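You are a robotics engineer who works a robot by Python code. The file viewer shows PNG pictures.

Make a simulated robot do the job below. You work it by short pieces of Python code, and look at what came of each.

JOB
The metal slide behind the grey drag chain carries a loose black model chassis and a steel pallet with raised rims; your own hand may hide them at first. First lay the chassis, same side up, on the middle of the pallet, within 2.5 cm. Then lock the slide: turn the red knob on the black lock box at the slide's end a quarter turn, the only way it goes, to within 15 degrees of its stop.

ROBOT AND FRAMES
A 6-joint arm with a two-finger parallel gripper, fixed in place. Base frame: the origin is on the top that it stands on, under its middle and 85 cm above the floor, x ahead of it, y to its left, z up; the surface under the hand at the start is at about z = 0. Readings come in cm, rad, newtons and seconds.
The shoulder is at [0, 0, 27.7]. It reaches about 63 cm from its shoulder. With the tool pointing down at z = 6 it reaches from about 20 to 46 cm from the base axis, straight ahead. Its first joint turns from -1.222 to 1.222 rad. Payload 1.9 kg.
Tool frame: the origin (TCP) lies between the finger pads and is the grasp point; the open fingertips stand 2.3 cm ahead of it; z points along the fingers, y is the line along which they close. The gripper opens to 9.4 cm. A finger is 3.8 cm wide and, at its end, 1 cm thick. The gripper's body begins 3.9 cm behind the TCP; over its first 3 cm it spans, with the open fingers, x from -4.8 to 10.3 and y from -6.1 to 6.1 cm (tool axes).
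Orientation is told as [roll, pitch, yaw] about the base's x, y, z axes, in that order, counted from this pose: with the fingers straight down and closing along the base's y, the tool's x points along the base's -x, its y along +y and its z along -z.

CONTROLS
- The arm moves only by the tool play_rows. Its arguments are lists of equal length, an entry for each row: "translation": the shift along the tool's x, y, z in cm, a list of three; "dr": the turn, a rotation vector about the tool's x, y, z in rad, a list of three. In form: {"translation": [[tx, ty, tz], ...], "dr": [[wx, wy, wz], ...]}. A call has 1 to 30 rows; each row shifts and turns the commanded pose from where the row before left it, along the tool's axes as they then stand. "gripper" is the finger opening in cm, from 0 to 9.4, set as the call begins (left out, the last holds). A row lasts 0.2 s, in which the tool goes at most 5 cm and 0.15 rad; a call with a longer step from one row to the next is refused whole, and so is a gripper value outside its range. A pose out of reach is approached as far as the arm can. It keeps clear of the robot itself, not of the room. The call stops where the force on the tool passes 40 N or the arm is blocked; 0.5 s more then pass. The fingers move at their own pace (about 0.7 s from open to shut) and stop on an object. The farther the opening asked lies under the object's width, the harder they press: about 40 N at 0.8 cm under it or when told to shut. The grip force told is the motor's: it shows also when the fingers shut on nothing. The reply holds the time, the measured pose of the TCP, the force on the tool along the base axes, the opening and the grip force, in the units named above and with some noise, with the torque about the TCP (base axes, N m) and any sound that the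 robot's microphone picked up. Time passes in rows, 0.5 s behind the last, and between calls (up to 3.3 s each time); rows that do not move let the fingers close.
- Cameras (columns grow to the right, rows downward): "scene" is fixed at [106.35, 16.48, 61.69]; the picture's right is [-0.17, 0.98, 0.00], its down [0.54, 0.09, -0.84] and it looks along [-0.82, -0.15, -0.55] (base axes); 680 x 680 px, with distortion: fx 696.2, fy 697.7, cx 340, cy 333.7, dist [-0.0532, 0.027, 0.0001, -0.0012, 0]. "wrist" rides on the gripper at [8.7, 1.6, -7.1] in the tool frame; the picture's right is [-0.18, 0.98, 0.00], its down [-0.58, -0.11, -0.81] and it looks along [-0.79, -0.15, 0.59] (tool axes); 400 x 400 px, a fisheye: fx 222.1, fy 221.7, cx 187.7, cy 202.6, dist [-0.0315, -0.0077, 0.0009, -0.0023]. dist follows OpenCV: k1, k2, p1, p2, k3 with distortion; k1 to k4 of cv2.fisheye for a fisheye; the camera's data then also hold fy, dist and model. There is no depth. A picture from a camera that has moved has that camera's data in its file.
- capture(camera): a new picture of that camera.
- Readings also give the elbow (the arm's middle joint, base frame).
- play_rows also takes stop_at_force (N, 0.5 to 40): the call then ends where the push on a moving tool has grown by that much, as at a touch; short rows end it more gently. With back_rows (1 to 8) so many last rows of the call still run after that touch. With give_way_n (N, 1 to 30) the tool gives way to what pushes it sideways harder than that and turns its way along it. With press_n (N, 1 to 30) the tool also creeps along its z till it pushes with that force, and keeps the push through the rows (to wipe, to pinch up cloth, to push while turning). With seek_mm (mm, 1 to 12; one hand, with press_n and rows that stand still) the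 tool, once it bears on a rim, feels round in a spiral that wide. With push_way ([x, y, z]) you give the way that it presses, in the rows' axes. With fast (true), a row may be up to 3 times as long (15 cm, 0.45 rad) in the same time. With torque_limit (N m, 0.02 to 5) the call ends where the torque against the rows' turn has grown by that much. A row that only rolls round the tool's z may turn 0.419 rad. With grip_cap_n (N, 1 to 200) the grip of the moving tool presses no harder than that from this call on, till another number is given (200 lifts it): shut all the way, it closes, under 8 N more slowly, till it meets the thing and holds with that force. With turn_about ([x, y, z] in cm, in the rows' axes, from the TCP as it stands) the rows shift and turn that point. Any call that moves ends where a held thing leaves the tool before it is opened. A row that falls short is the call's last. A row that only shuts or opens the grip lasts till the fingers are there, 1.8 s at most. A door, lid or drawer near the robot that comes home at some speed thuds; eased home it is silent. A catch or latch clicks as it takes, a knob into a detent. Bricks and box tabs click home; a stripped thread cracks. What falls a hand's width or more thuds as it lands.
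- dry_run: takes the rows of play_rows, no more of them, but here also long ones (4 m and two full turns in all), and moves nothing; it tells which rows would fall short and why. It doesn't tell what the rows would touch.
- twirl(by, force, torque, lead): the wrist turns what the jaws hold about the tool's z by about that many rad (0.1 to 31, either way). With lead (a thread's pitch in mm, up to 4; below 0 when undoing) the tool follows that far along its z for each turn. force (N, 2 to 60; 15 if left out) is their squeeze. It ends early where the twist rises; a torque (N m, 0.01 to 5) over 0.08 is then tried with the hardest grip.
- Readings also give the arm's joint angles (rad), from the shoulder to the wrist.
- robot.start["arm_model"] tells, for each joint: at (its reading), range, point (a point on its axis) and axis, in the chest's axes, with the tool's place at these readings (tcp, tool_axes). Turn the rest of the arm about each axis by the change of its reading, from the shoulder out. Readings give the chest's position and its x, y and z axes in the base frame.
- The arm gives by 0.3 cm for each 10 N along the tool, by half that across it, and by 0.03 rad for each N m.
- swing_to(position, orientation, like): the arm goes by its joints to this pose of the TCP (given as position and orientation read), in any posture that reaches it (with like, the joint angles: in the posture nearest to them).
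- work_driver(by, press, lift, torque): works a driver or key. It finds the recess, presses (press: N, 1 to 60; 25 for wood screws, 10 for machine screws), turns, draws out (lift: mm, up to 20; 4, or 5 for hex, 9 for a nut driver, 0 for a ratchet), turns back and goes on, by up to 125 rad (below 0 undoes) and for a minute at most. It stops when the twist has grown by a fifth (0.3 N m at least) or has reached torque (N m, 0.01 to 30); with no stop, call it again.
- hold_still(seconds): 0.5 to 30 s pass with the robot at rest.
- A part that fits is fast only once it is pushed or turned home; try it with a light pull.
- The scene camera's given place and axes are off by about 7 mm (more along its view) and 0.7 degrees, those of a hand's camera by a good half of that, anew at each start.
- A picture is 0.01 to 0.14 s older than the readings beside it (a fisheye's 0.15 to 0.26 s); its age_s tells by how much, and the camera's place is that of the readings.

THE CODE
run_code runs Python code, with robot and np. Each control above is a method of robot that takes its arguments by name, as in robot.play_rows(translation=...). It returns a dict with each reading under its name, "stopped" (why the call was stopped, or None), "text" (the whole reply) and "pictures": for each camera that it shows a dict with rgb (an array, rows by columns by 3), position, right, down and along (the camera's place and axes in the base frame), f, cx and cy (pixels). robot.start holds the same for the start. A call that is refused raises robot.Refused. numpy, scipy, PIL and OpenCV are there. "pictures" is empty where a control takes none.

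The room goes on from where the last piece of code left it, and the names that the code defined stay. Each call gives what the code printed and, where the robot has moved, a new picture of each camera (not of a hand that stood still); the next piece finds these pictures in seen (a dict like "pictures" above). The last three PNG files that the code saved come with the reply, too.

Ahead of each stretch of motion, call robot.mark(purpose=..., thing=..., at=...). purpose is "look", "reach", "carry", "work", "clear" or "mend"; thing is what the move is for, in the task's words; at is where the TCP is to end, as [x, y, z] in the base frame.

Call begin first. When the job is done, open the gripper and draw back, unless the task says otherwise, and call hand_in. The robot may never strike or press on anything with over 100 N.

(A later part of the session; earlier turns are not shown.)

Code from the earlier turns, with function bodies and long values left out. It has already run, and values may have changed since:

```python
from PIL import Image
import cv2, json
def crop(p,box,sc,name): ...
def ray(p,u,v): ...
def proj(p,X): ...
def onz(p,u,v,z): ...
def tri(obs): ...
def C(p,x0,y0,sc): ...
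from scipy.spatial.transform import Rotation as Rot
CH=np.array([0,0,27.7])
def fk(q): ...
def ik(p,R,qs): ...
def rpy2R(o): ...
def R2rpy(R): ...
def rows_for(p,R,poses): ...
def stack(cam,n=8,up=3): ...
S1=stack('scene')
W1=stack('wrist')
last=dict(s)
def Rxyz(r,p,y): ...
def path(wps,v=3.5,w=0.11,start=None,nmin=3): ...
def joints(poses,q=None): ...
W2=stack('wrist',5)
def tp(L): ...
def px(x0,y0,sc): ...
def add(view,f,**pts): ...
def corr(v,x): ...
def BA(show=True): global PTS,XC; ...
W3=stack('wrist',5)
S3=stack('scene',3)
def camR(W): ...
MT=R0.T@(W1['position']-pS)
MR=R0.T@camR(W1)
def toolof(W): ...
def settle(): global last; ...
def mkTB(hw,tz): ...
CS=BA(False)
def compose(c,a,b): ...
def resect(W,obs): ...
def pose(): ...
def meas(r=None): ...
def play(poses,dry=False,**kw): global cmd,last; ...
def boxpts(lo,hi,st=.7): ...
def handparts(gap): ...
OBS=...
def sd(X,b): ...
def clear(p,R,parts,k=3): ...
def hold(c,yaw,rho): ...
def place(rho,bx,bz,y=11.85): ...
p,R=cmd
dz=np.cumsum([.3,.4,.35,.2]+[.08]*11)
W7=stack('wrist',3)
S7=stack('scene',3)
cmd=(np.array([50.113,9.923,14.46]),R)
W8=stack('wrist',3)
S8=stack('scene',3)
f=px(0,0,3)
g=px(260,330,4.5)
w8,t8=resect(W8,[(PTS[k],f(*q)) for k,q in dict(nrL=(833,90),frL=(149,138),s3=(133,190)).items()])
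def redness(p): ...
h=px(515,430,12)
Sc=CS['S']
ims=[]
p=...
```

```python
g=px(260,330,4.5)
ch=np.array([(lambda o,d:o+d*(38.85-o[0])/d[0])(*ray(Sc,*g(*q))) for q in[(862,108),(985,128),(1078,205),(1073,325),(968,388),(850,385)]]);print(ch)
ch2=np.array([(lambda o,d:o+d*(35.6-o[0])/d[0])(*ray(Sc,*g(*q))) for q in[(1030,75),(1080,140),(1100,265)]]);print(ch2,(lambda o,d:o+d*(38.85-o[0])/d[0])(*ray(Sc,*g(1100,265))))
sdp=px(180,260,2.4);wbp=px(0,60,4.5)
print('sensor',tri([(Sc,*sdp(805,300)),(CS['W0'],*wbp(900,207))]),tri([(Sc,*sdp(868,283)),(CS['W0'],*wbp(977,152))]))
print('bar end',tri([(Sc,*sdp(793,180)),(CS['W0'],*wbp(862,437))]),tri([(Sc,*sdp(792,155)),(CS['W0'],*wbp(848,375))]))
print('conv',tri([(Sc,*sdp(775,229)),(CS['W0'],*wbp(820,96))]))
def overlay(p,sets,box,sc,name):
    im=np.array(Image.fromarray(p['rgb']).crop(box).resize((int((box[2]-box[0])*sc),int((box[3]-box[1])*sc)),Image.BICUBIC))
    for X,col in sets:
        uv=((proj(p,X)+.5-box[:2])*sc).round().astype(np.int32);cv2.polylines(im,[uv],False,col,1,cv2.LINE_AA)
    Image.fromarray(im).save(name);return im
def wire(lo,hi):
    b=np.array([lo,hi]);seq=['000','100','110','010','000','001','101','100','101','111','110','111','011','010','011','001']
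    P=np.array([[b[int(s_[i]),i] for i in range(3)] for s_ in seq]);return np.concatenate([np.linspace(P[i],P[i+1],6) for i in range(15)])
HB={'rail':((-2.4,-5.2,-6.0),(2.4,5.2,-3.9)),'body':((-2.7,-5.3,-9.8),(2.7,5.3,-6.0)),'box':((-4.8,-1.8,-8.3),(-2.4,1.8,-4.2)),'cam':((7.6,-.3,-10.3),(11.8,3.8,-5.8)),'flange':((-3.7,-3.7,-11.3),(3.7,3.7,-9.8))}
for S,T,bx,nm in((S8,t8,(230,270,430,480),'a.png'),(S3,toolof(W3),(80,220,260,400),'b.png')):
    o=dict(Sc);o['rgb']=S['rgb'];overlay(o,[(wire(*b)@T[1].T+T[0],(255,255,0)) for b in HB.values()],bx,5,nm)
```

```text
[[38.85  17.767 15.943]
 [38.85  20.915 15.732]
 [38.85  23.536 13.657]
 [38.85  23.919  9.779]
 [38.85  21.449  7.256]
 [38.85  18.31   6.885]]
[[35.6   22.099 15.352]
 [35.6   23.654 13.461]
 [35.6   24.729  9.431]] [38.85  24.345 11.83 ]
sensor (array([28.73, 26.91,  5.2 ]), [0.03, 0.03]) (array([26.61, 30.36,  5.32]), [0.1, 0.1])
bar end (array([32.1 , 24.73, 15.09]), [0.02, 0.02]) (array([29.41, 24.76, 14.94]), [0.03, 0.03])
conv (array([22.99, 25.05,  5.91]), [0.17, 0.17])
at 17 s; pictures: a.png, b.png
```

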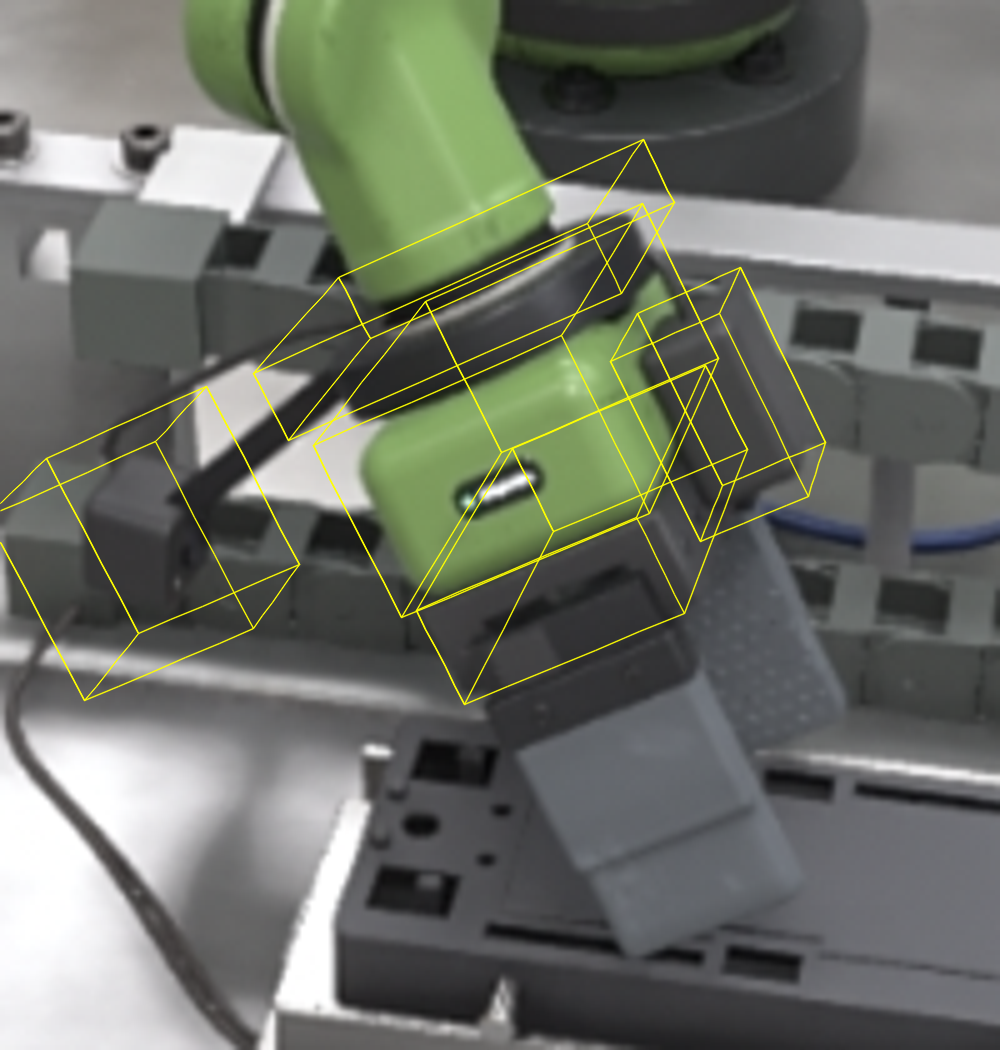

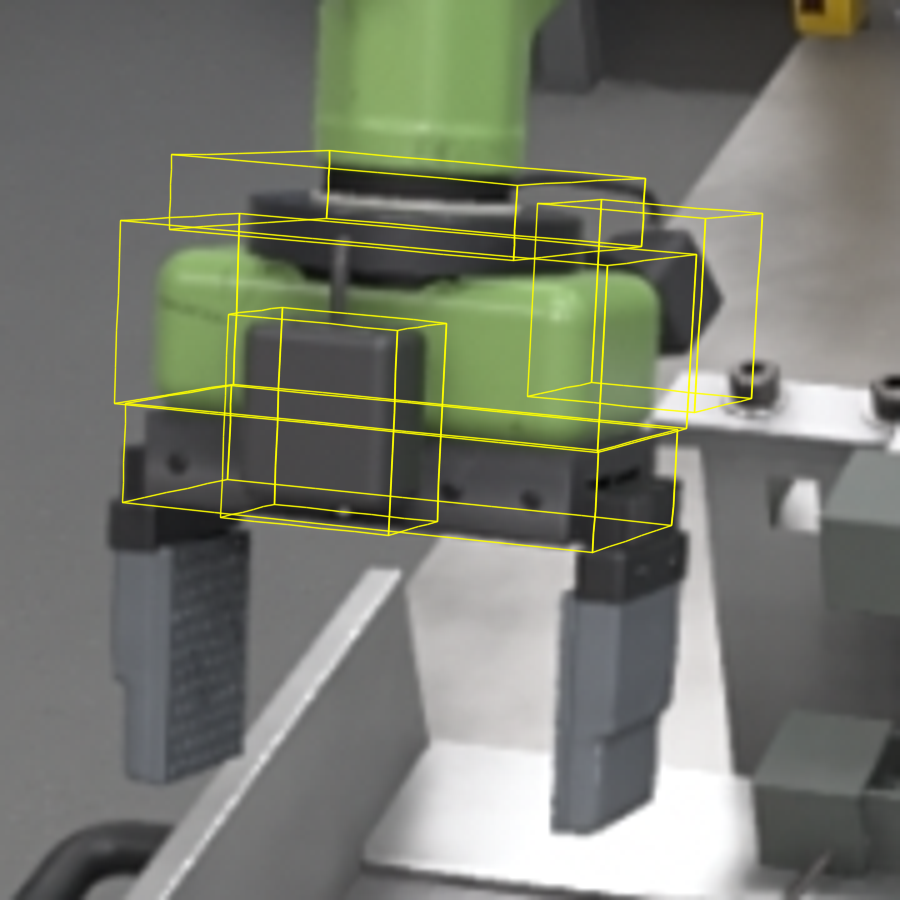

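```python
def cyl(r,z0,z1):
    a=np.linspace(0,2*np.pi,24,endpoint=False);return np.array([[r*np.cos(t),r*np.sin(t),z] for t in a for z in np.linspace(z0,z1,max(2,int(abs(z1-z0))+1))])
def handparts(gap):
    h=gap/2;P={}
    for sg,n in((1,'f+'),(-1,'f-')):
        P[n]=np.r_[boxpts((-1.9,h,0),(1.9,h+1,2.3),.15),boxpts((-1.9,h,-5.5),(1.9,h+1.4,0.4),.4)]*[1,sg,1]
    P['rail']=boxpts((-2.3,-4.9,-6),(2.3,4.9,-3.9),.5);P['body']=boxpts((-2.6,-5,-9.4),(2.6,5,-6),.5);P['box']=boxpts((-4.8,-1.7,-8.3),(-2.4,1.7,-4.1))
    P['cam']=np.r_[boxpts((7.8,0,-9.6),(11,3.4,-6)),boxpts((3,0,-11.5),(9.5,2.6,-8.5))];P['wrist']=np.r_[cyl(3.4,-9.4,-11),cyl(2.6,-11,-14),cyl(4.2,-14,-20)]
    return P
OBS.update(chain=((35.5,-7.1,6),(38.9,18.9,17.1)),lock=((45.42,27.8,0),(58.4,35.5,7.58)),sensor=((26.4,26.7,0),(28.9,30.6,5.4)),conv=((15,18,0),(25.5,70,9.5)),block=((44.6,34,0),(47,36.8,2.8)),chassis=((46,2.8,9),(56,20.9,12.4)),brk=((27,40,0),(33,60,6)))
def sdbend(X):
    r=np.hypot(X[:,1]-18.9,X[:,2]-11.55)-5.55;dx=np.abs(X[:,0]-37.2)-1.7
    return (np.hypot(np.maximum(r,0),np.maximum(dx,0))+np.minimum(np.maximum(r,dx),0)).min()
def clear(p,R,parts,k=3,skip=()):
    o=[]
    for n,X in parts.items():
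        Y=X@R.T+p;o+=[(round(float(sd(Y,b)),2),n,m) for m,b in OBS.items() if m not in skip]+[(round(float(sdbend(Y)),2),n,'bend')]
    return sorted(o)[:k]
P0=handparts(0);rest={k:v for k,v in P0.items() if k[0]!='f'}
qk=np.array([-.75,1.3,0,.8,0,.8,.7])
for al in(35,40,45,50):
  for yw in(5,0,-5,-10):
    R=Rxyz(0,al-90,yw);out=[]
    for c in([44.6,32.6,7.2],[44.6,29.3,6.5]):
        p=np.array(c)-R@[1.9,0,2.3];q,e=ik(p,R,qk);out+=[round(float(np.linalg.norm(p-16.7*R[:,2]-CH)),1),clear(p,R,rest,1)[0]]
    print(al,yw,out,q)
```

```text
35 5 [44.2, (1.57, 'cam', 'sensor'), 42.1, (-0.86, 'body', 'bend')] [-0.749  1.31   0.     1.074 -1.879  0.619  2.005]
35 0 [45.1, (2.43, 'cam', 'sensor'), 42.9, (-0.15, 'body', 'bend')] [-0.772  1.345  0.     0.984 -1.731  0.706  1.87 ]
35 -5 [46.1, (2.76, 'cam', 'brk'), 43.8, (0.43, 'body', 'bend')] [-0.792  1.39   0.     0.87  -1.608  0.808  1.741]
35 -10 [47.1, (1.55, 'cam', 'brk'), 44.8, (0.88, 'rail', 'bend')] [-0.809  1.452  0.     0.717 -1.507  0.931  1.606]
40 5 [44.9, (2.54, 'cam', 'sensor'), 42.8, (-0.77, 'body', 'bend')] [-0.732  1.309  0.     1.002 -1.58   0.56   1.728]
40 0 [45.7, (3.11, 'cam', 'sensor'), 43.5, (-0.15, 'body', 'bend')] [-0.753  1.344  0.     0.913 -1.476  0.666  1.628]
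40 -5 [46.6, (2.89, 'cam', 'brk'), 44.3, (0.43, 'body', 'bend')] [-0.772  1.391  0.     0.798 -1.392  0.785  1.53 ]
40 -10 [47.5, (1.8, 'cam', 'brk'), 45.2, (0.87, 'rail', 'bend')] [-0.788  1.457  0.     0.639 -1.323  0.926  1.419]
45 5 [45.7, (2.68, 'body', 'bend'), 43.6, (-0.64, 'body', 'bend')] [-0.715  1.322  0.     0.904 -1.242  0.562  1.378]
45 0 [46.4, (3.21, 'body', 'bend'), 44.2, (-0.14, 'body', 'bend')] [-0.734  1.359  0.     0.813 -1.203  0.68   1.336]
45 -5 [47.2, (3.01, 'cam', 'brk'), 45.0, (0.43, 'body', 'bend')] [-0.75   1.41   0.     0.691 -1.168  0.812  1.281]
45 -10 [48.0, (2.02, 'cam', 'brk'), 45.8, (0.88, 'rail', 'bend')] [-0.765  1.489  0.     0.505 -1.138  0.975  1.19 ]
50 5 [46.6, (2.82, 'body', 'bend'), 44.5, (-0.34, 'body', 'bend')] [-0.697  1.355  0.     0.769 -0.941  0.642  1.022]
50 0 [47.2, (3.29, 'body', 'bend'), 45.1, (-0.08, 'body', 'bend')] [-0.714  1.397  0.     0.668 -0.958  0.764  1.032]
50 -5 [47.9, (3.4, 'cam', 'brk'), 45.7, (0.44, 'body', 'bend')] [-0.729  1.461  0.     0.518 -0.966  0.913  1.004]
50 -10 [48.6, (2.57, 'cam', 'brk'), 46.4, (0.87, 'rail', 'bend')] [-0.741  1.594  0.     0.214 -0.974  1.139  0.888]
at 17 s; pictures: none, as the robot has not moved
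```

```python
p,R=cmd
a=(p+[-.5,.0,2.0],R);b=(np.array([48.6,12,19.5]),Rot.from_euler('z',-6,degrees=True).as_matrix()@R)
ps1=path([a,b],v=2.2)
ps2=path([([46,22,22.5],Rxyz(-6,-36,48)),([42,30.5,19.5],Rxyz(0,-44,8)),([41.6,31.3,12.6],Rxyz(0,-49,0))],v=3,w=.12,start=b)
Pw=handparts(8.3);Pn=handparts(2)
print([clear(*x,Pw,1,skip=('chassis',))[0] for x in ps1]);mn=[clear(*x,Pw if i<5 else Pn,1)[0] for i,x in enumerate(ps2)];print(mn)
joints(ps1+ps2);t=play(ps1+ps2,dry=True);print(t)
assert min(mn)[0]>1.2 and 'every row' in t
robot.mark(purpose='clear',thing='black model chassis',at=b[0].tolist())
play(ps1)
robot.mark(purpose='reach',thing='red knob',at=[43,31.8,9])
play(ps2,gripper=2.0);L9=last
W9=stack('wrist',6);S9=stack('scene',4)
crop(W9,(100,10,260,170),6,'a.png');crop(S9,(440,280,680,520),4,'b.png')
```

```text
[(1.02, 'f+', 'rimN'), (2.86, 'f+', 'rimN'), (4.28, 'f+', 'chain'), (4.2, 'f+', 'chain')]
[(3.67, 'f+', 'chassis'), (3.5, 'cam', 'chain'), (2.88, 'cam', 'chain'), (3.0, 'cam', 'chain'), (3.26, 'cam', 'chain'), (3.43, 'cam', 'chain'), (3.43, 'cam', 'chain'), (3.09, 'cam', 'chain'), (3.26, 'cam', 'bend'), (2.56, 'cam', 'bar'), (2.08, 'cam', 'bar'), (3.7, 'cam', 'bar'), (4.38, 'rail', 'bend'), (2.69, 'rail', 'bend'), (1.74, 'body', 'bar')]
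[49.88   9.923 15.448] [-0.036  1.303  0.     0.529  0.235  1.265 -2.189] 0.0 wrist r 45.7
[49.389 10.063 17.222] [-0.042  1.204  0.     0.663  0.259  1.209 -2.165] 0.0 wrist r 45.12
[48.87  11.174 18.797] [-0.074  1.113  0.     0.787  0.282  1.12  -2.078] 0.0 wrist r 44.4
[48.6 12.  19.5] [-0.096  1.076  0.     0.834  0.286  1.08  -2.023] 0.0 wrist r 44.09
[48.453 12.854 19.993] [-0.118  1.05   0.     0.868  0.297  1.037 -1.938] 0.0 wrist r 43.84
[48.116 14.547 20.839] [-0.164  1.005  0.     0.929  0.309  0.955 -1.761] 0.0 wrist r 43.38
[47.725 16.219 21.503] [-0.212  0.969  0.     0.978  0.306  0.876 -1.573] 0.0 wrist r 42.97
[47.287 17.871 21.993] [-0.261  0.941  0.     1.017  0.285  0.802 -1.371] 0.0 wrist r 42.63
[46.809 19.501 22.315] [-0.313  0.921  0.     1.046  0.242  0.737 -1.153] 0.0 wrist r 42.37
[46.298 21.11  22.477] [-0.365  0.909  0.     1.063  0.174  0.683 -0.917] 0.0 wrist r 42.21
[45.735 22.728 22.479] [-0.423  0.899  0.     1.092  0.08   0.607 -0.65 ] 0.0 wrist r 41.93
[44.976 24.53  22.277] [-0.494  0.89   0.     1.135 -0.092  0.512 -0.3  ] 0.0 wrist r 41.51
[44.101 26.389 21.875] [-0.569  0.898  0.     1.154 -0.355  0.469  0.118] 0.0 wrist r 41.32
[43.235 28.117 21.288] [-0.642  0.921  0.     1.147 -0.638  0.489  0.522] 0.0 wrist r 41.39
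[42.504 29.528 20.531] [-0.705  0.96   0.     1.117 -0.859  0.557  0.834] 0.0 wrist r 41.69
[42.033 30.434 19.619] [-0.754  1.008  0.     1.072 -1.007  0.644  1.051] 0.0 wrist r 42.13
[41.789 30.925 17.757] [-0.786  1.068  0.     1.057 -1.165  0.68   1.257] 0.0 wrist r 42.28
[41.626 31.251 14.428] [-0.813  1.172  0.     1.023 -1.331  0.712  1.471] 0.0 wrist r 42.58
[41.6 31.3 12.6] [-0.824  1.234  0.     0.991 -1.4    0.736  1.559] 0.0 wrist r 42.87
every row is in reach
clock: 18.1
position: [48.54, 11.95, 19.41]
orientation: [-0.339, -0.498, 1.632]
wrist_force: [0.2, 0.3, 0.1]
moment: [0.0, -0.01, 0.02]
finger_gap: 8.32
grasp_force: 0.0
joint angles: [-0.094, 1.075, 0.0, 0.834, 0.288, 1.082, -2.026]
joints allow a turn about the tool's z of: [4.887, -0.873]
cmd [48.6 12.  19.5] [-0.338 -0.494  1.631] meas [48.571 11.936 19.472] [-0.339 -0.497  1.632]
clock: 21.7
position: [41.62, 31.39, 12.71]
orientation: [-0.003, -0.855, -0.002]
wrist_force: [0.3, 0.3, -0.9]
moment: [-0.02, 0.02, 0.04]
finger_gap: 2.0
grasp_force: 0.0
joint angles: [-0.824, 1.234, 0.0, 0.979, -1.386, 0.742, 1.538]
joints allow a turn about the tool's z of: [1.396, -4.538]
cmd [41.6 31.3 12.6] [ 0.    -0.855 -0.   ] meas [41.64  31.384 12.743] [-0.002 -0.855 -0.001]
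at 22 s; pictures: scene, wrist, a.png, b.png
```

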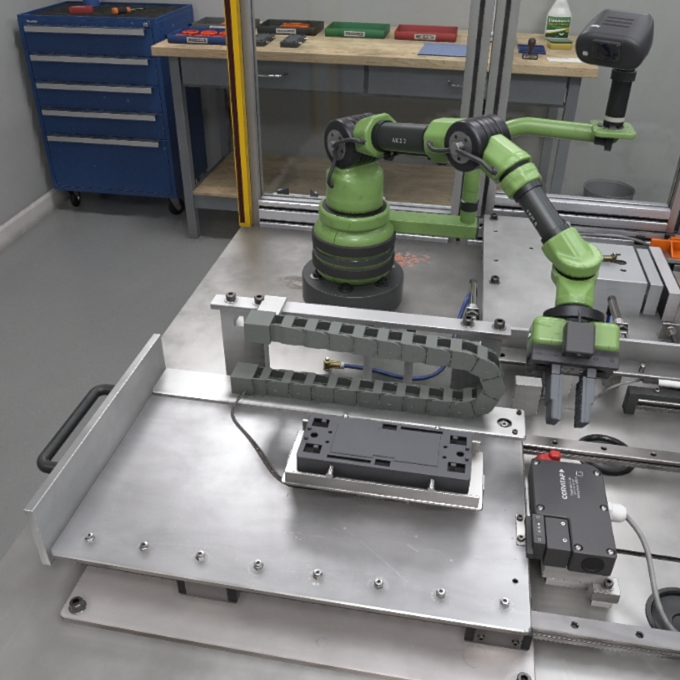

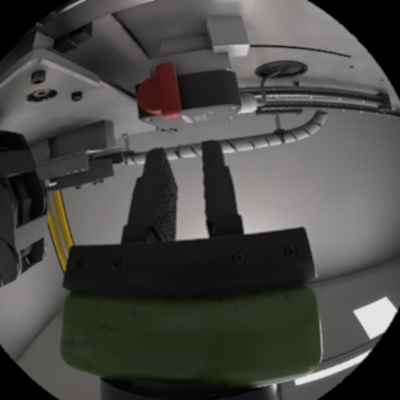

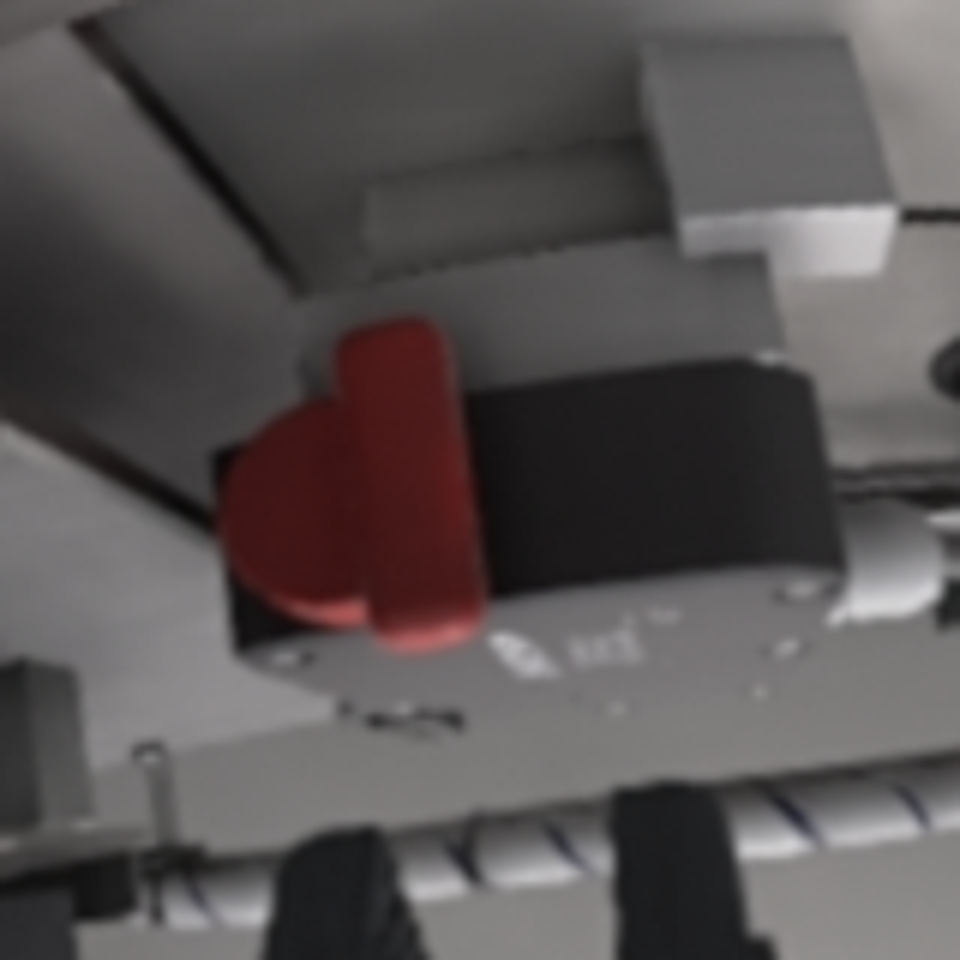

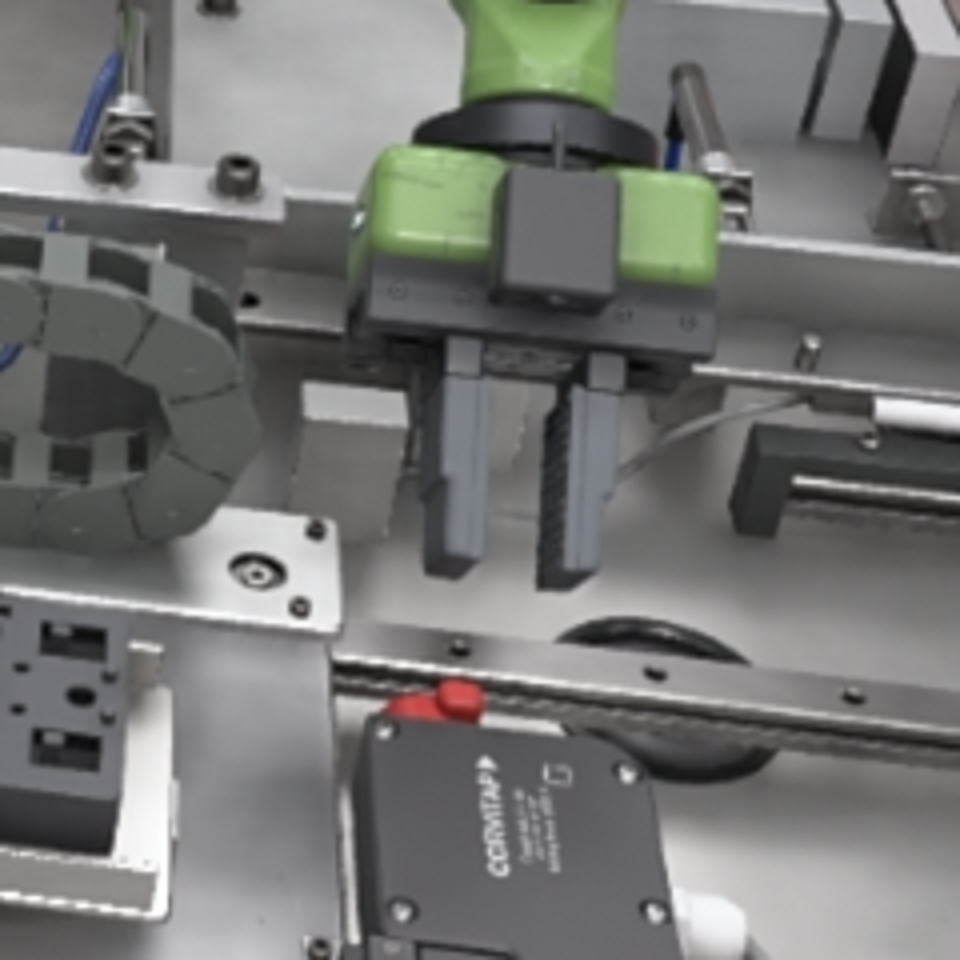

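```python
f=px(100,10,6)
o9=dict(box1=f(287,658),box2=f(800,589),box3=f(790,648),box5=f(616,708),box6=f(760,691),pl1=(38.5,78),pl2=(76.5,96.5))
w9,t9=resect(W9,[(PTS[k],q) for k,q in o9.items() if k[0]=='b']);print(t9[0],R2rpy(t9[1]))
for k,q in o9.items(): print(k,proj(w9,PTS[k])[0]-q)
def rect(w,x,name=None,gain=1.8,yr=(34,26),zr=(10.5,2.5),sc=110):
    ys=np.arange(yr[0],yr[1],-1/sc);zs=np.arange(zr[0],zr[1],-1/sc);Y,Z=np.meshgrid(ys,zs)
    uv=proj(w,np.stack([np.full(Y.size,x),Y.ravel(),Z.ravel()],1)).reshape(*Y.shape,2).astype(np.float32)
    im=cv2.remap(w['rgb'],uv[...,0],uv[...,1],cv2.INTER_CUBIC);raw=im.copy();im=(255*(im/255.)**(1/gain)).astype(np.uint8)
    for y in range(int(yr[1]),int(yr[0])+1):
        u=int((yr[0]-y)*sc);cv2.line(im,(u,0),(u,im.shape[0]),(0,255,255),1);cv2.putText(im,str(y),(u+2,15),0,.55,(255,255,0),1)
    for z in range(int(zr[1])+1,int(zr[0])+1):
        v=int((zr[0]-z)*sc);cv2.line(im,(0,v),(im.shape[1],v),(0,255,255),1);cv2.putText(im,str(z),(2,v-3),0,.55,(255,255,0),1)
    if name: Image.fromarray(im).save(name)
    return raw,Y,Z
rect(w9,44.3,'a.png');rect(CS['W2'],44.3,'b.png')
print('wing top',tri([(Sc,*h(480,275)),(w9,*f(428,640))]),'front top edge',tri([(Sc,*h(478,237)),(w9,*f(426,626))]),'disc top front',tri([(Sc,*h(380,283)),(w9,*f(345,603))]))
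print('box corner',tri([(Sc,*h(205,345)),(w9,*f(236,652))]))
print('bar bottom',tri([(w9,*f(392,318)),(CS['W0'],*px(170,110,8)(452,403)),(CS['W2'],*px(280,15,8)(295,448))]))
for q in[(380,828),(612,793)]:
    o,d=ray(w9,*f(*q));o=t9[1].T@(o-t9[0]);d=t9[1].T@d;print(o+d*(1.85-o[0])/d[0])
```

```text
resect cost 1.8991752143189615 [ 0.044  0.038  0.089  0.    -0.    -0.001]
[41.542 31.277 12.925] [-0.004 -0.855 -0.   ]
box1 [ 0.154 -0.15 ]
box2 [0.422 0.065]
box3 [-1.247  0.339]
box5 [-0.441 -0.006]
box6 [ 0.418 -0.127]
pl1 [ 2.301 -3.065]
pl2 [2.185 0.246]
wing top (array([44.61, 30.4 ,  7.98]), [0.01, 0.01]) front top edge (array([44.02, 30.47,  7.93]), [0.03, 0.03]) disc top front (array([44.26, 29.59,  7.44]), [0.01, 0.01])
box corner (array([45.47, 27.87,  7.49]), [0.03, 0.03])
bar bottom (array([44.26, 30.65,  4.02]), [0.11, 0.11, 0.01])
[ 1.85  -1.079  2.053]
[1.85  1.081 2.064]
at 22 s; pictures: a.png, b.png
```

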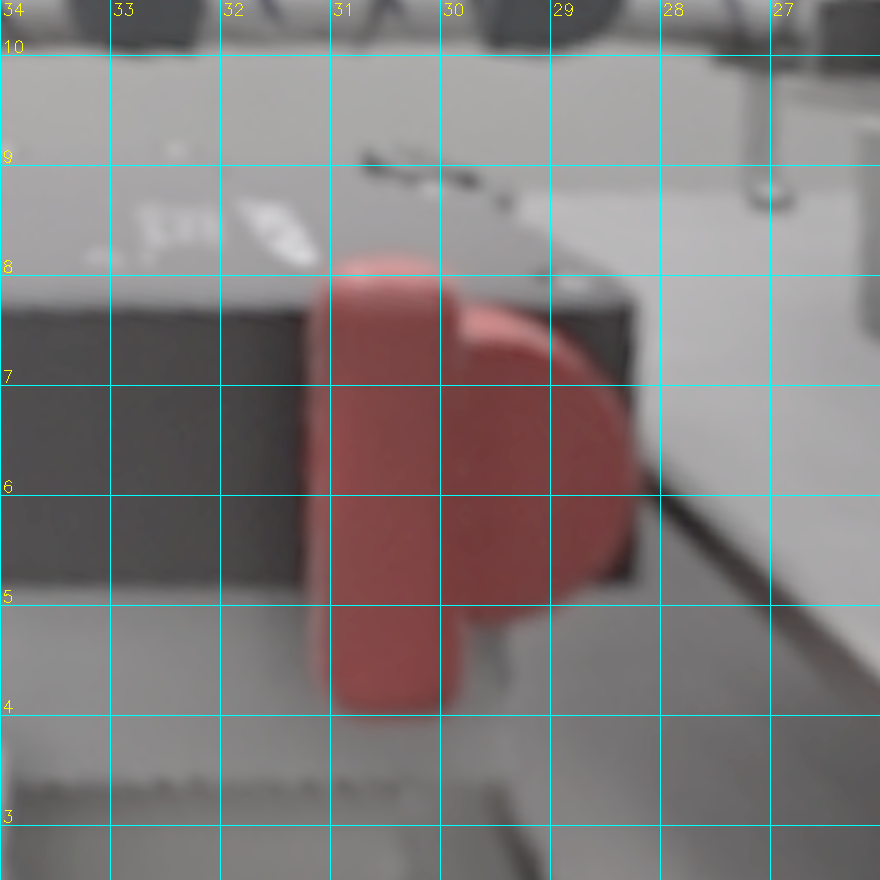

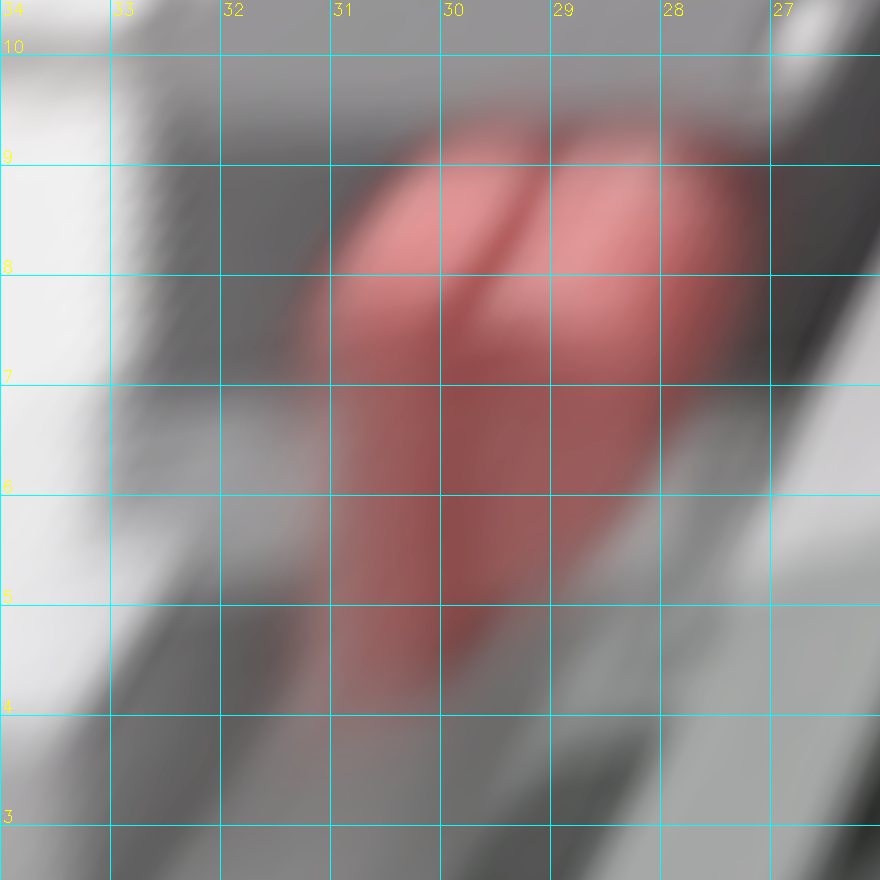

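```python
Rk=Rxyz(0,-54,0);KV=np.array([1.85,-2.05,2.1]);OFF=np.array([-.06,-.02,.28]);AXK=np.array([29.55,6.1])
def tcp_for(c,R=Rk): return np.array(c)-R@KV-OFF,R
def arc(th,u=1.6,v=1.3):
    t=np.radians(th);return [44.55,AXK[0]+u*np.cos(t)-v*np.sin(t),AXK[1]+u*np.sin(t)+v*np.cos(t)]
OBS['knob']=((44,28.2,4),(45.4,31.15,8))
ps=path([tcp_for([43.6,31.5,8.9],Rxyz(0,-53,0)),tcp_for([44.55,31.65,7.35])],v=1.1)
print([clear(p+OFF,R,Pn,1)[0] for p,R in ps]);joints(ps)
ar=[tcp_for(arc(t)) for t in range(0,100,15)]
for p,R in ar: print(p,clear(p+OFF,R,Pn,4,skip=('knob',)))
t=play(ps+ar,dry=True);print(t);assert 'every row' in t
robot.mark(purpose='reach',thing='red knob',at=ps[-1][0].tolist())
play(ps)
W10=stack('wrist',6);S10=stack('scene',4)
crop(W10,(70,70,230,230),6,'a.png');crop(S10,(470,330,650,510),5,'b.png')
```

```text
[(2.16, 'cam', 'conv'), (1.91, 'f-', 'knob'), (1.24, 'f-', 'knob'), (0.68, 'f-', 'knob'), (0.54, 'f-', 'knob'), (0.37, 'f+', 'lock')]
[41.841 31.847 12.506] [-0.83   1.264  0.     0.93  -1.385  0.757  1.524] 0.0 wrist r 43.37
[42.321 32.779 12.17 ] [-0.84   1.33   0.     0.805 -1.362  0.796  1.459] 0.0 wrist r 44.29
[42.801 33.397 11.693] [-0.846  1.398  0.     0.686 -1.349  0.828  1.406] 0.0 wrist r 45.0
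[43.281 33.619 11.119] [-0.844  1.458  0.     0.586 -1.341  0.847  1.365] 0.0 wrist r 45.48
[43.759 33.707 10.285] [-0.839  1.537  0.     0.451 -1.307  0.872  1.291] 0.0 wrist r 45.94
[43.998 33.72   9.801] [-0.836  1.597  0.     0.34  -1.274  0.899  1.222] 0.0 wrist r 46.17
[43.998 33.22   9.851] [(0.4, 'f+', 'lock'), (0.4, 'f-', 'lock'), (3.1, 'cam', 'sensor'), (3.4, 'cam', 'brk')]
[43.998 32.829 10.221] [(0.62, 'f+', 'lock'), (0.62, 'f-', 'lock'), (2.96, 'cam', 'sensor'), (3.37, 'body', 'bend')]
[43.998 32.356 10.477] [(0.77, 'f+', 'lock'), (0.77, 'f-', 'lock'), (2.78, 'cam', 'sensor'), (2.91, 'body', 'bend')]
[43.998 31.832 10.602] [(0.84, 'f+', 'lock'), (0.84, 'f-', 'lock'), (2.4, 'body', 'bend'), (2.47, 'rail', 'bend')]
[43.998 31.294 10.587] [(0.83, 'f+', 'lock'), (0.83, 'f-', 'lock'), (1.86, 'body', 'bend'), (1.93, 'rail', 'bend')]
[43.998 30.778 10.433] [(0.74, 'f+', 'lock'), (0.74, 'f-', 'lock'), (1.33, 'body', 'bend'), (1.41, 'rail', 'bend')]
[43.998 30.32  10.151] [(0.57, 'f+', 'lock'), (0.57, 'f-', 'lock'), (0.86, 'body', 'bend'), (0.95, 'rail', 'bend')]
every row is in reach
clock: 23.4
position: [44.03, 33.64, 9.96]
orientation: [0.0, -0.94, -0.007]
wrist_force: [0.8, -0.4, -0.1]
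moment: [0.0, -0.01, 0.03]
finger_gap: 2.0
grasp_force: 0.0
joint angles: [-0.834, 1.6, 0.0, 0.328, -1.267, 0.908, 1.21]
joints allow a turn about the tool's z of: [1.92, -4.189]
cmd [43.998 33.72   9.801] [ 0.    -0.942  0.   ] meas [44.047 33.629  9.919] [ 0.001 -0.94  -0.007]
at 23 s; pictures: scene, wrist, a.png, b.png
```

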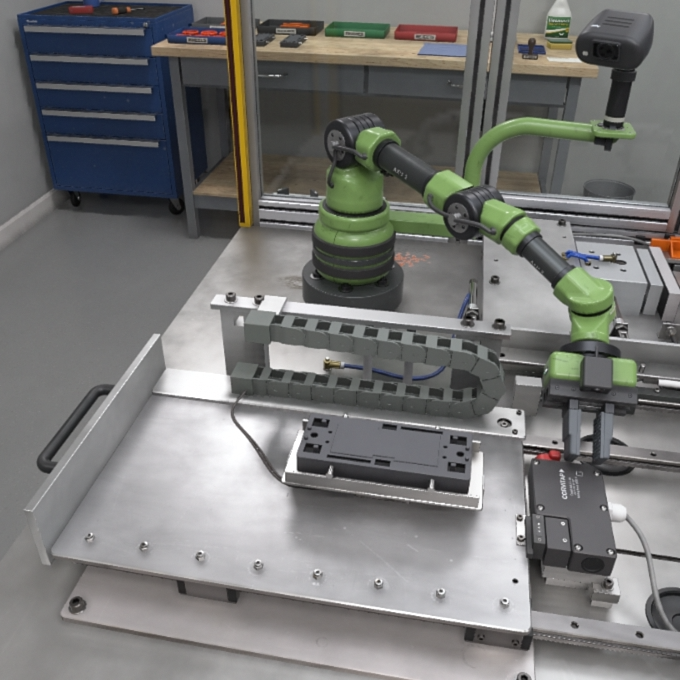

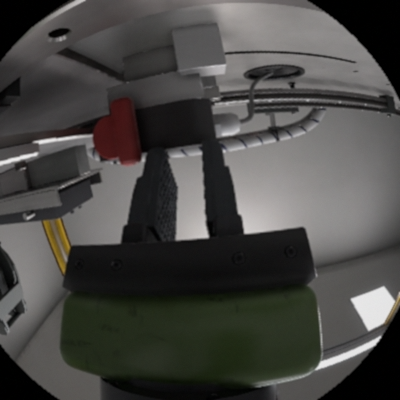

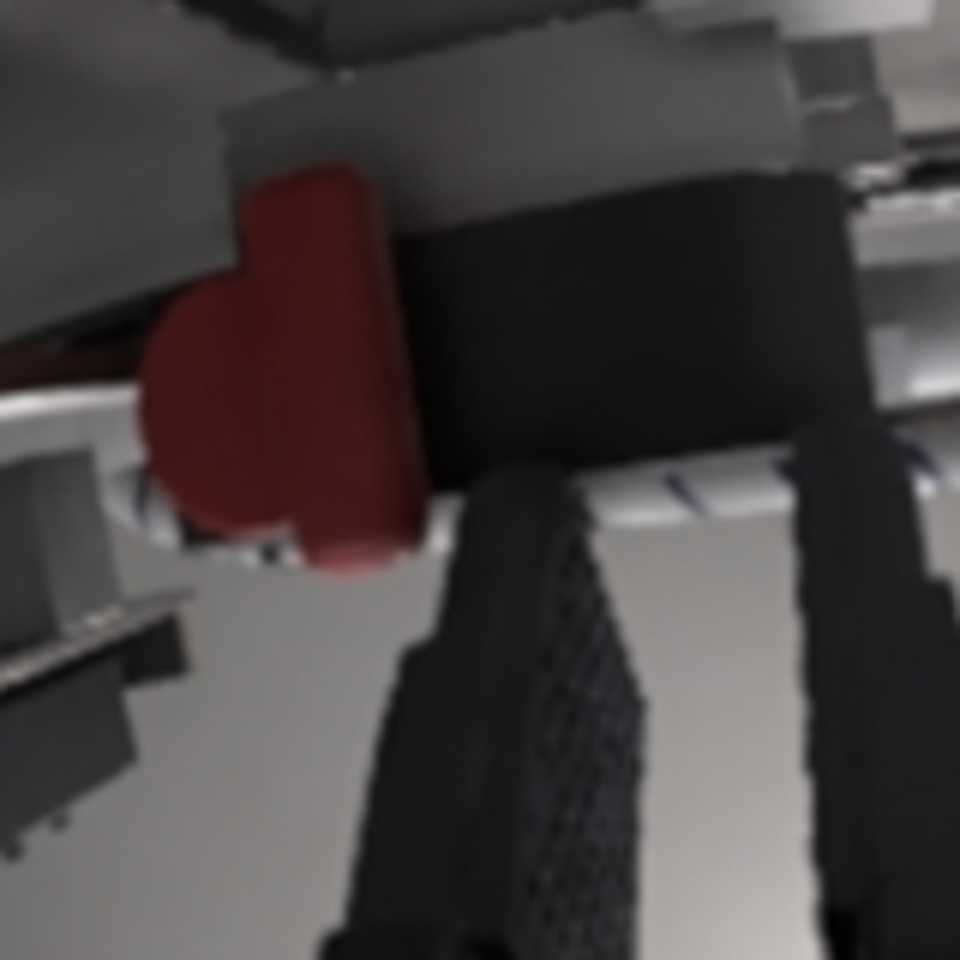

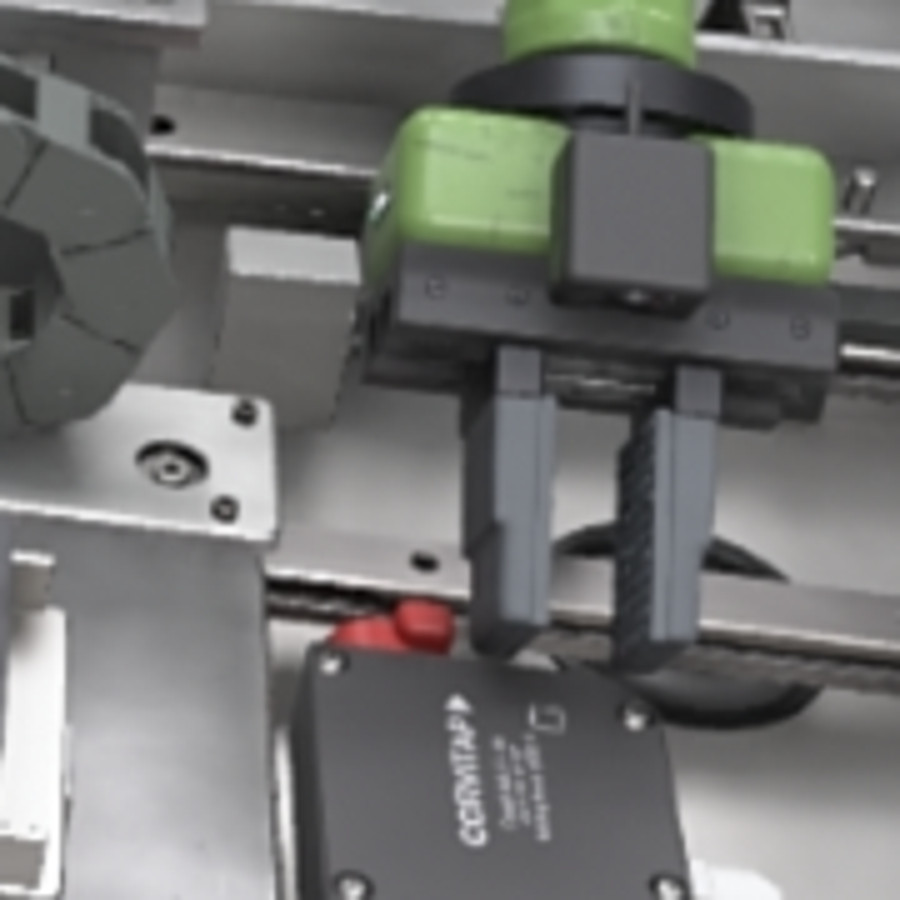

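```python
def camat(W,p,R):
    o=dict(W);o['position']=p+R@(MT+XC[6:9]);M=R@Rot.from_rotvec(XC[9:12]).as_matrix()@MR;o['right'],o['down'],o['along']=M.T;return o
def camnow(W):
    p,R=meas();p2,R2=toolof(W);return camat(W,(2*p+p2)/3+[-.08,-.05,.17],R)
w10=camnow(W10);rect(w10,44.3,'a.png',gain=2.2);print(toolof(W10)[0],meas()[0])
```

```text
[43.968 33.659 10.01 ] [44.047 33.629  9.919]
at 23 s; pictures: a.png
```

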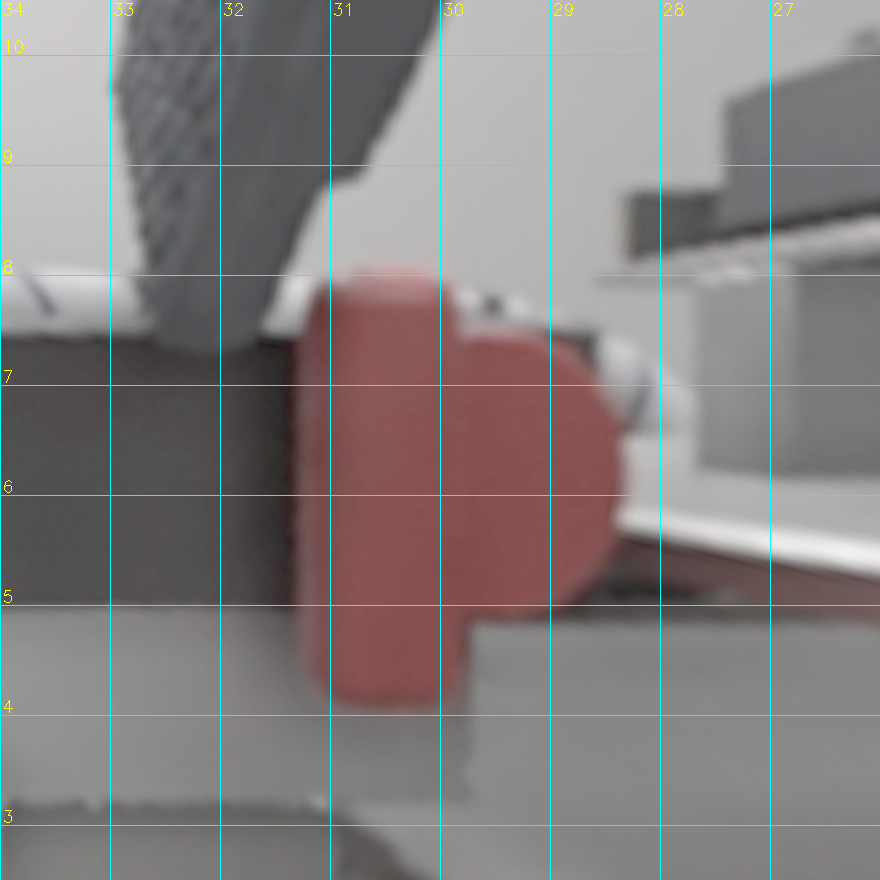

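```python
ps=[tcp_for([44.55,y,z]) for y,z in((31.45,7.31),(31.28,7.28))]+[tcp_for(arc(t,1.58,1.17)) for t in np.arange(0,41,3.3)]
robot.mark(purpose='work',thing='red knob',at=tcp_for(arc(90,1.58,1.17))[0].tolist())
r=play(ps,stop_at_force=8)
W11=stack('wrist',4);S11=stack('scene',3)
rect(camnow(W11),44.3,'a.png',gain=2.2);crop(S11,(470,330,650,510),5,'b.png')
```

```text
clock: 27.0
position: [43.98, 32.03, 10.68]
orientation: [-0.002, -0.948, 0.002]
wrist_force: [2.2, 2.9, 3.1]
moment: [0.0, -0.13, 0.06]
finger_gap: 1.98
grasp_force: 0.1
joint angles: [-0.812, 1.422, 0.0, 0.716, -1.454, 0.778, 1.522]
joints allow a turn about the tool's z of: [1.396, -4.538]
cmd [43.998 32.092 10.46 ] [ 0.    -0.942  0.   ] meas [43.971 32.048 10.596] [-0.003 -0.947  0.003]
at 27 s; pictures: scene, wrist, a.png, b.png
```

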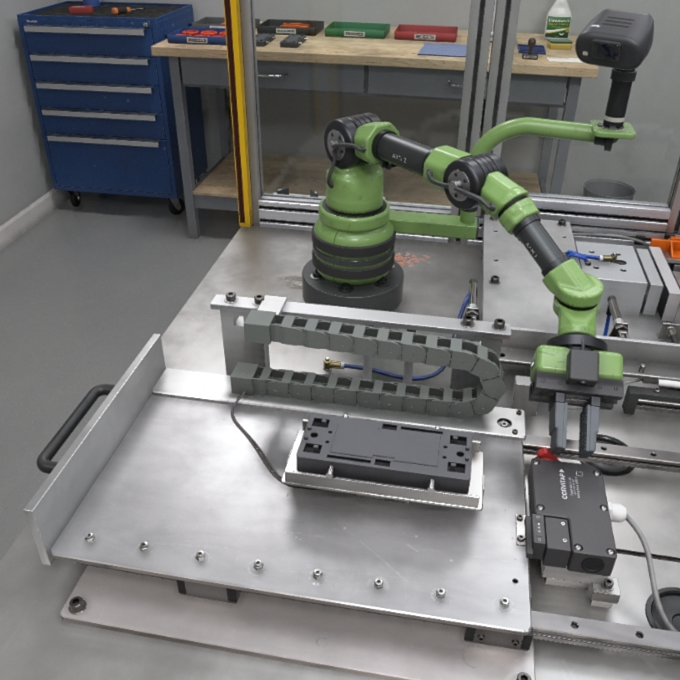

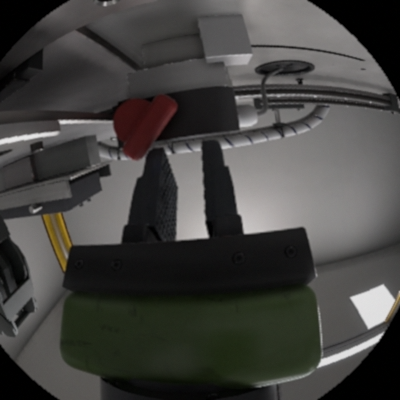

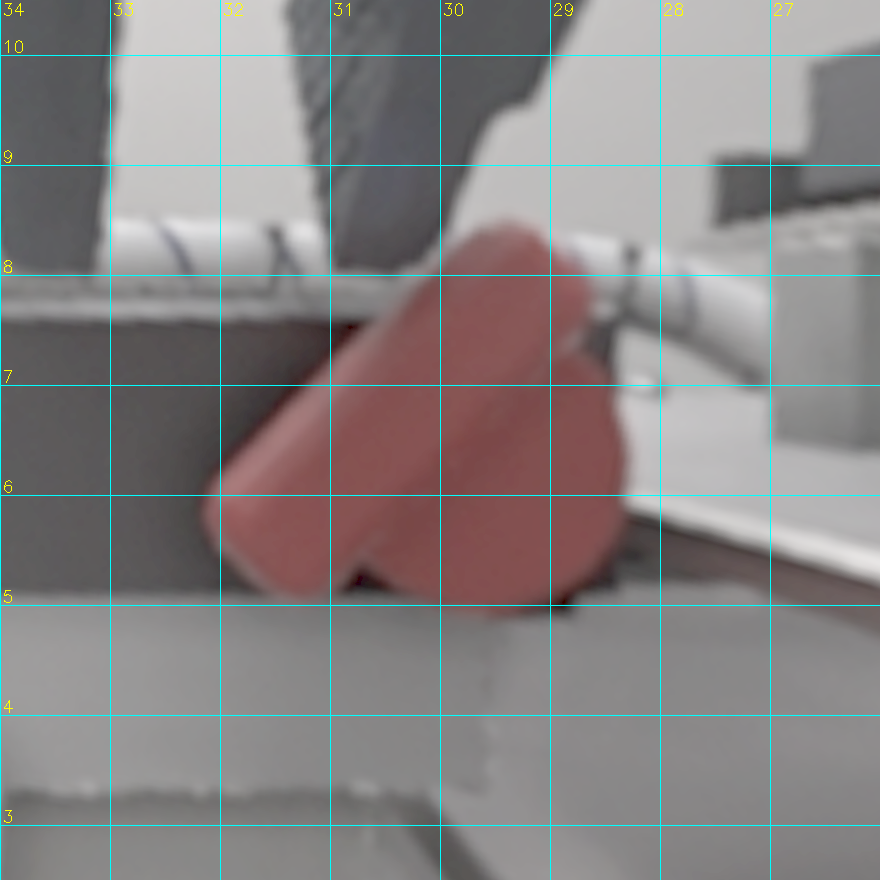

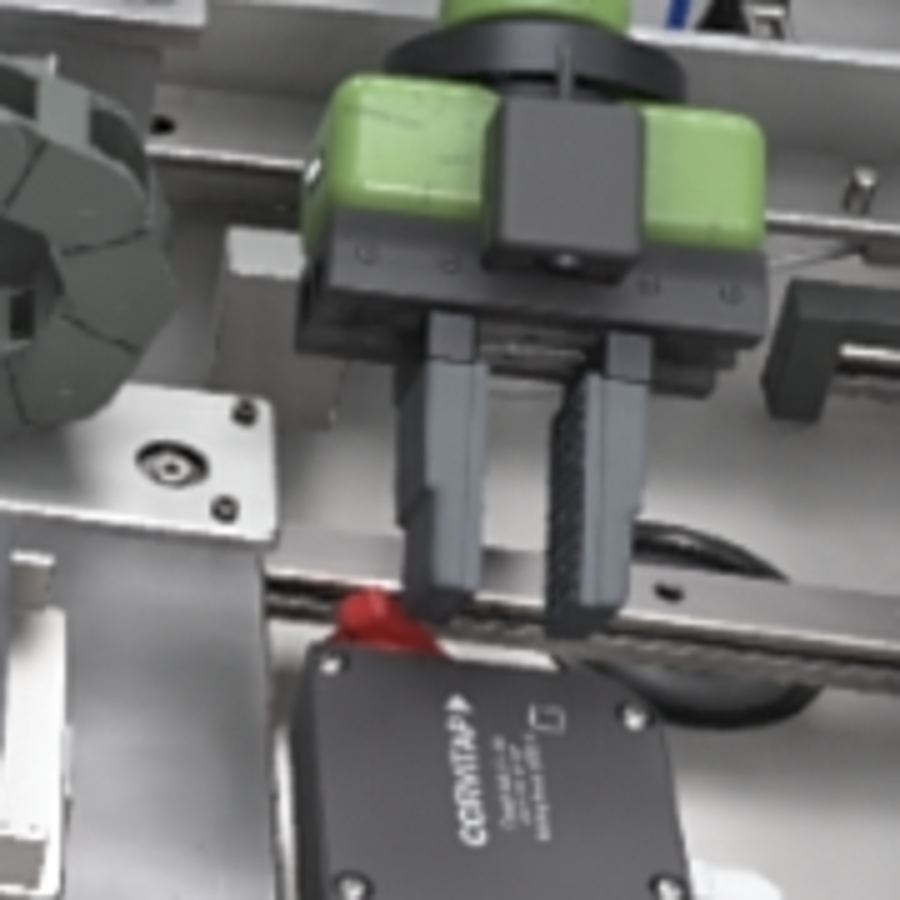

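```python
ps=[tcp_for(arc(t,1.58,1.17+.13*min(1,(t-40)/45))) for t in list(np.arange(43,83,4))+list(np.arange(82,97,2))]
print(clear(ps[-1][0]+OFF,Rk,Pn,4,skip=('knob',)))
robot.mark(purpose='work',thing='red knob',at=tcp_for(arc(90,1.58,1.3))[0].tolist())
r=play(ps,stop_at_force=7)
W12=stack('wrist',4);S12=stack('scene',3)
rect(camnow(W12),44.3,'a.png',gain=2.2);crop(S12,(470,330,650,510),5,'b.png')
```

```text
[(0.48, 'f+', 'lock'), (0.48, 'f-', 'lock'), (0.69, 'body', 'bend'), (0.79, 'rail', 'bend')]
clock: 31.1
position: [43.97, 30.53, 10.46]
orientation: [0.002, -0.948, 0.001]
wrist_force: [0.0, 0.8, 1.1]
moment: [-0.02, -0.02, 0.0]
finger_gap: 1.98
grasp_force: 0.0
joint angles: [-0.785, 1.351, 0.0, 0.895, -1.592, 0.721, 1.709]
joints allow a turn about the tool's z of: [1.222, -4.712]
heard: click
stopped in row 17: the force on the tool changed by as much as was asked; the commanded pose now lies on the row's line, as far along as the tool got
cmd [43.975 30.464 10.456] [ 0.001 -0.948  0.001] meas [43.975 30.464 10.456] [ 0.001 -0.948  0.001]
at 31 s; pictures: scene, wrist, a.png, b.png
```

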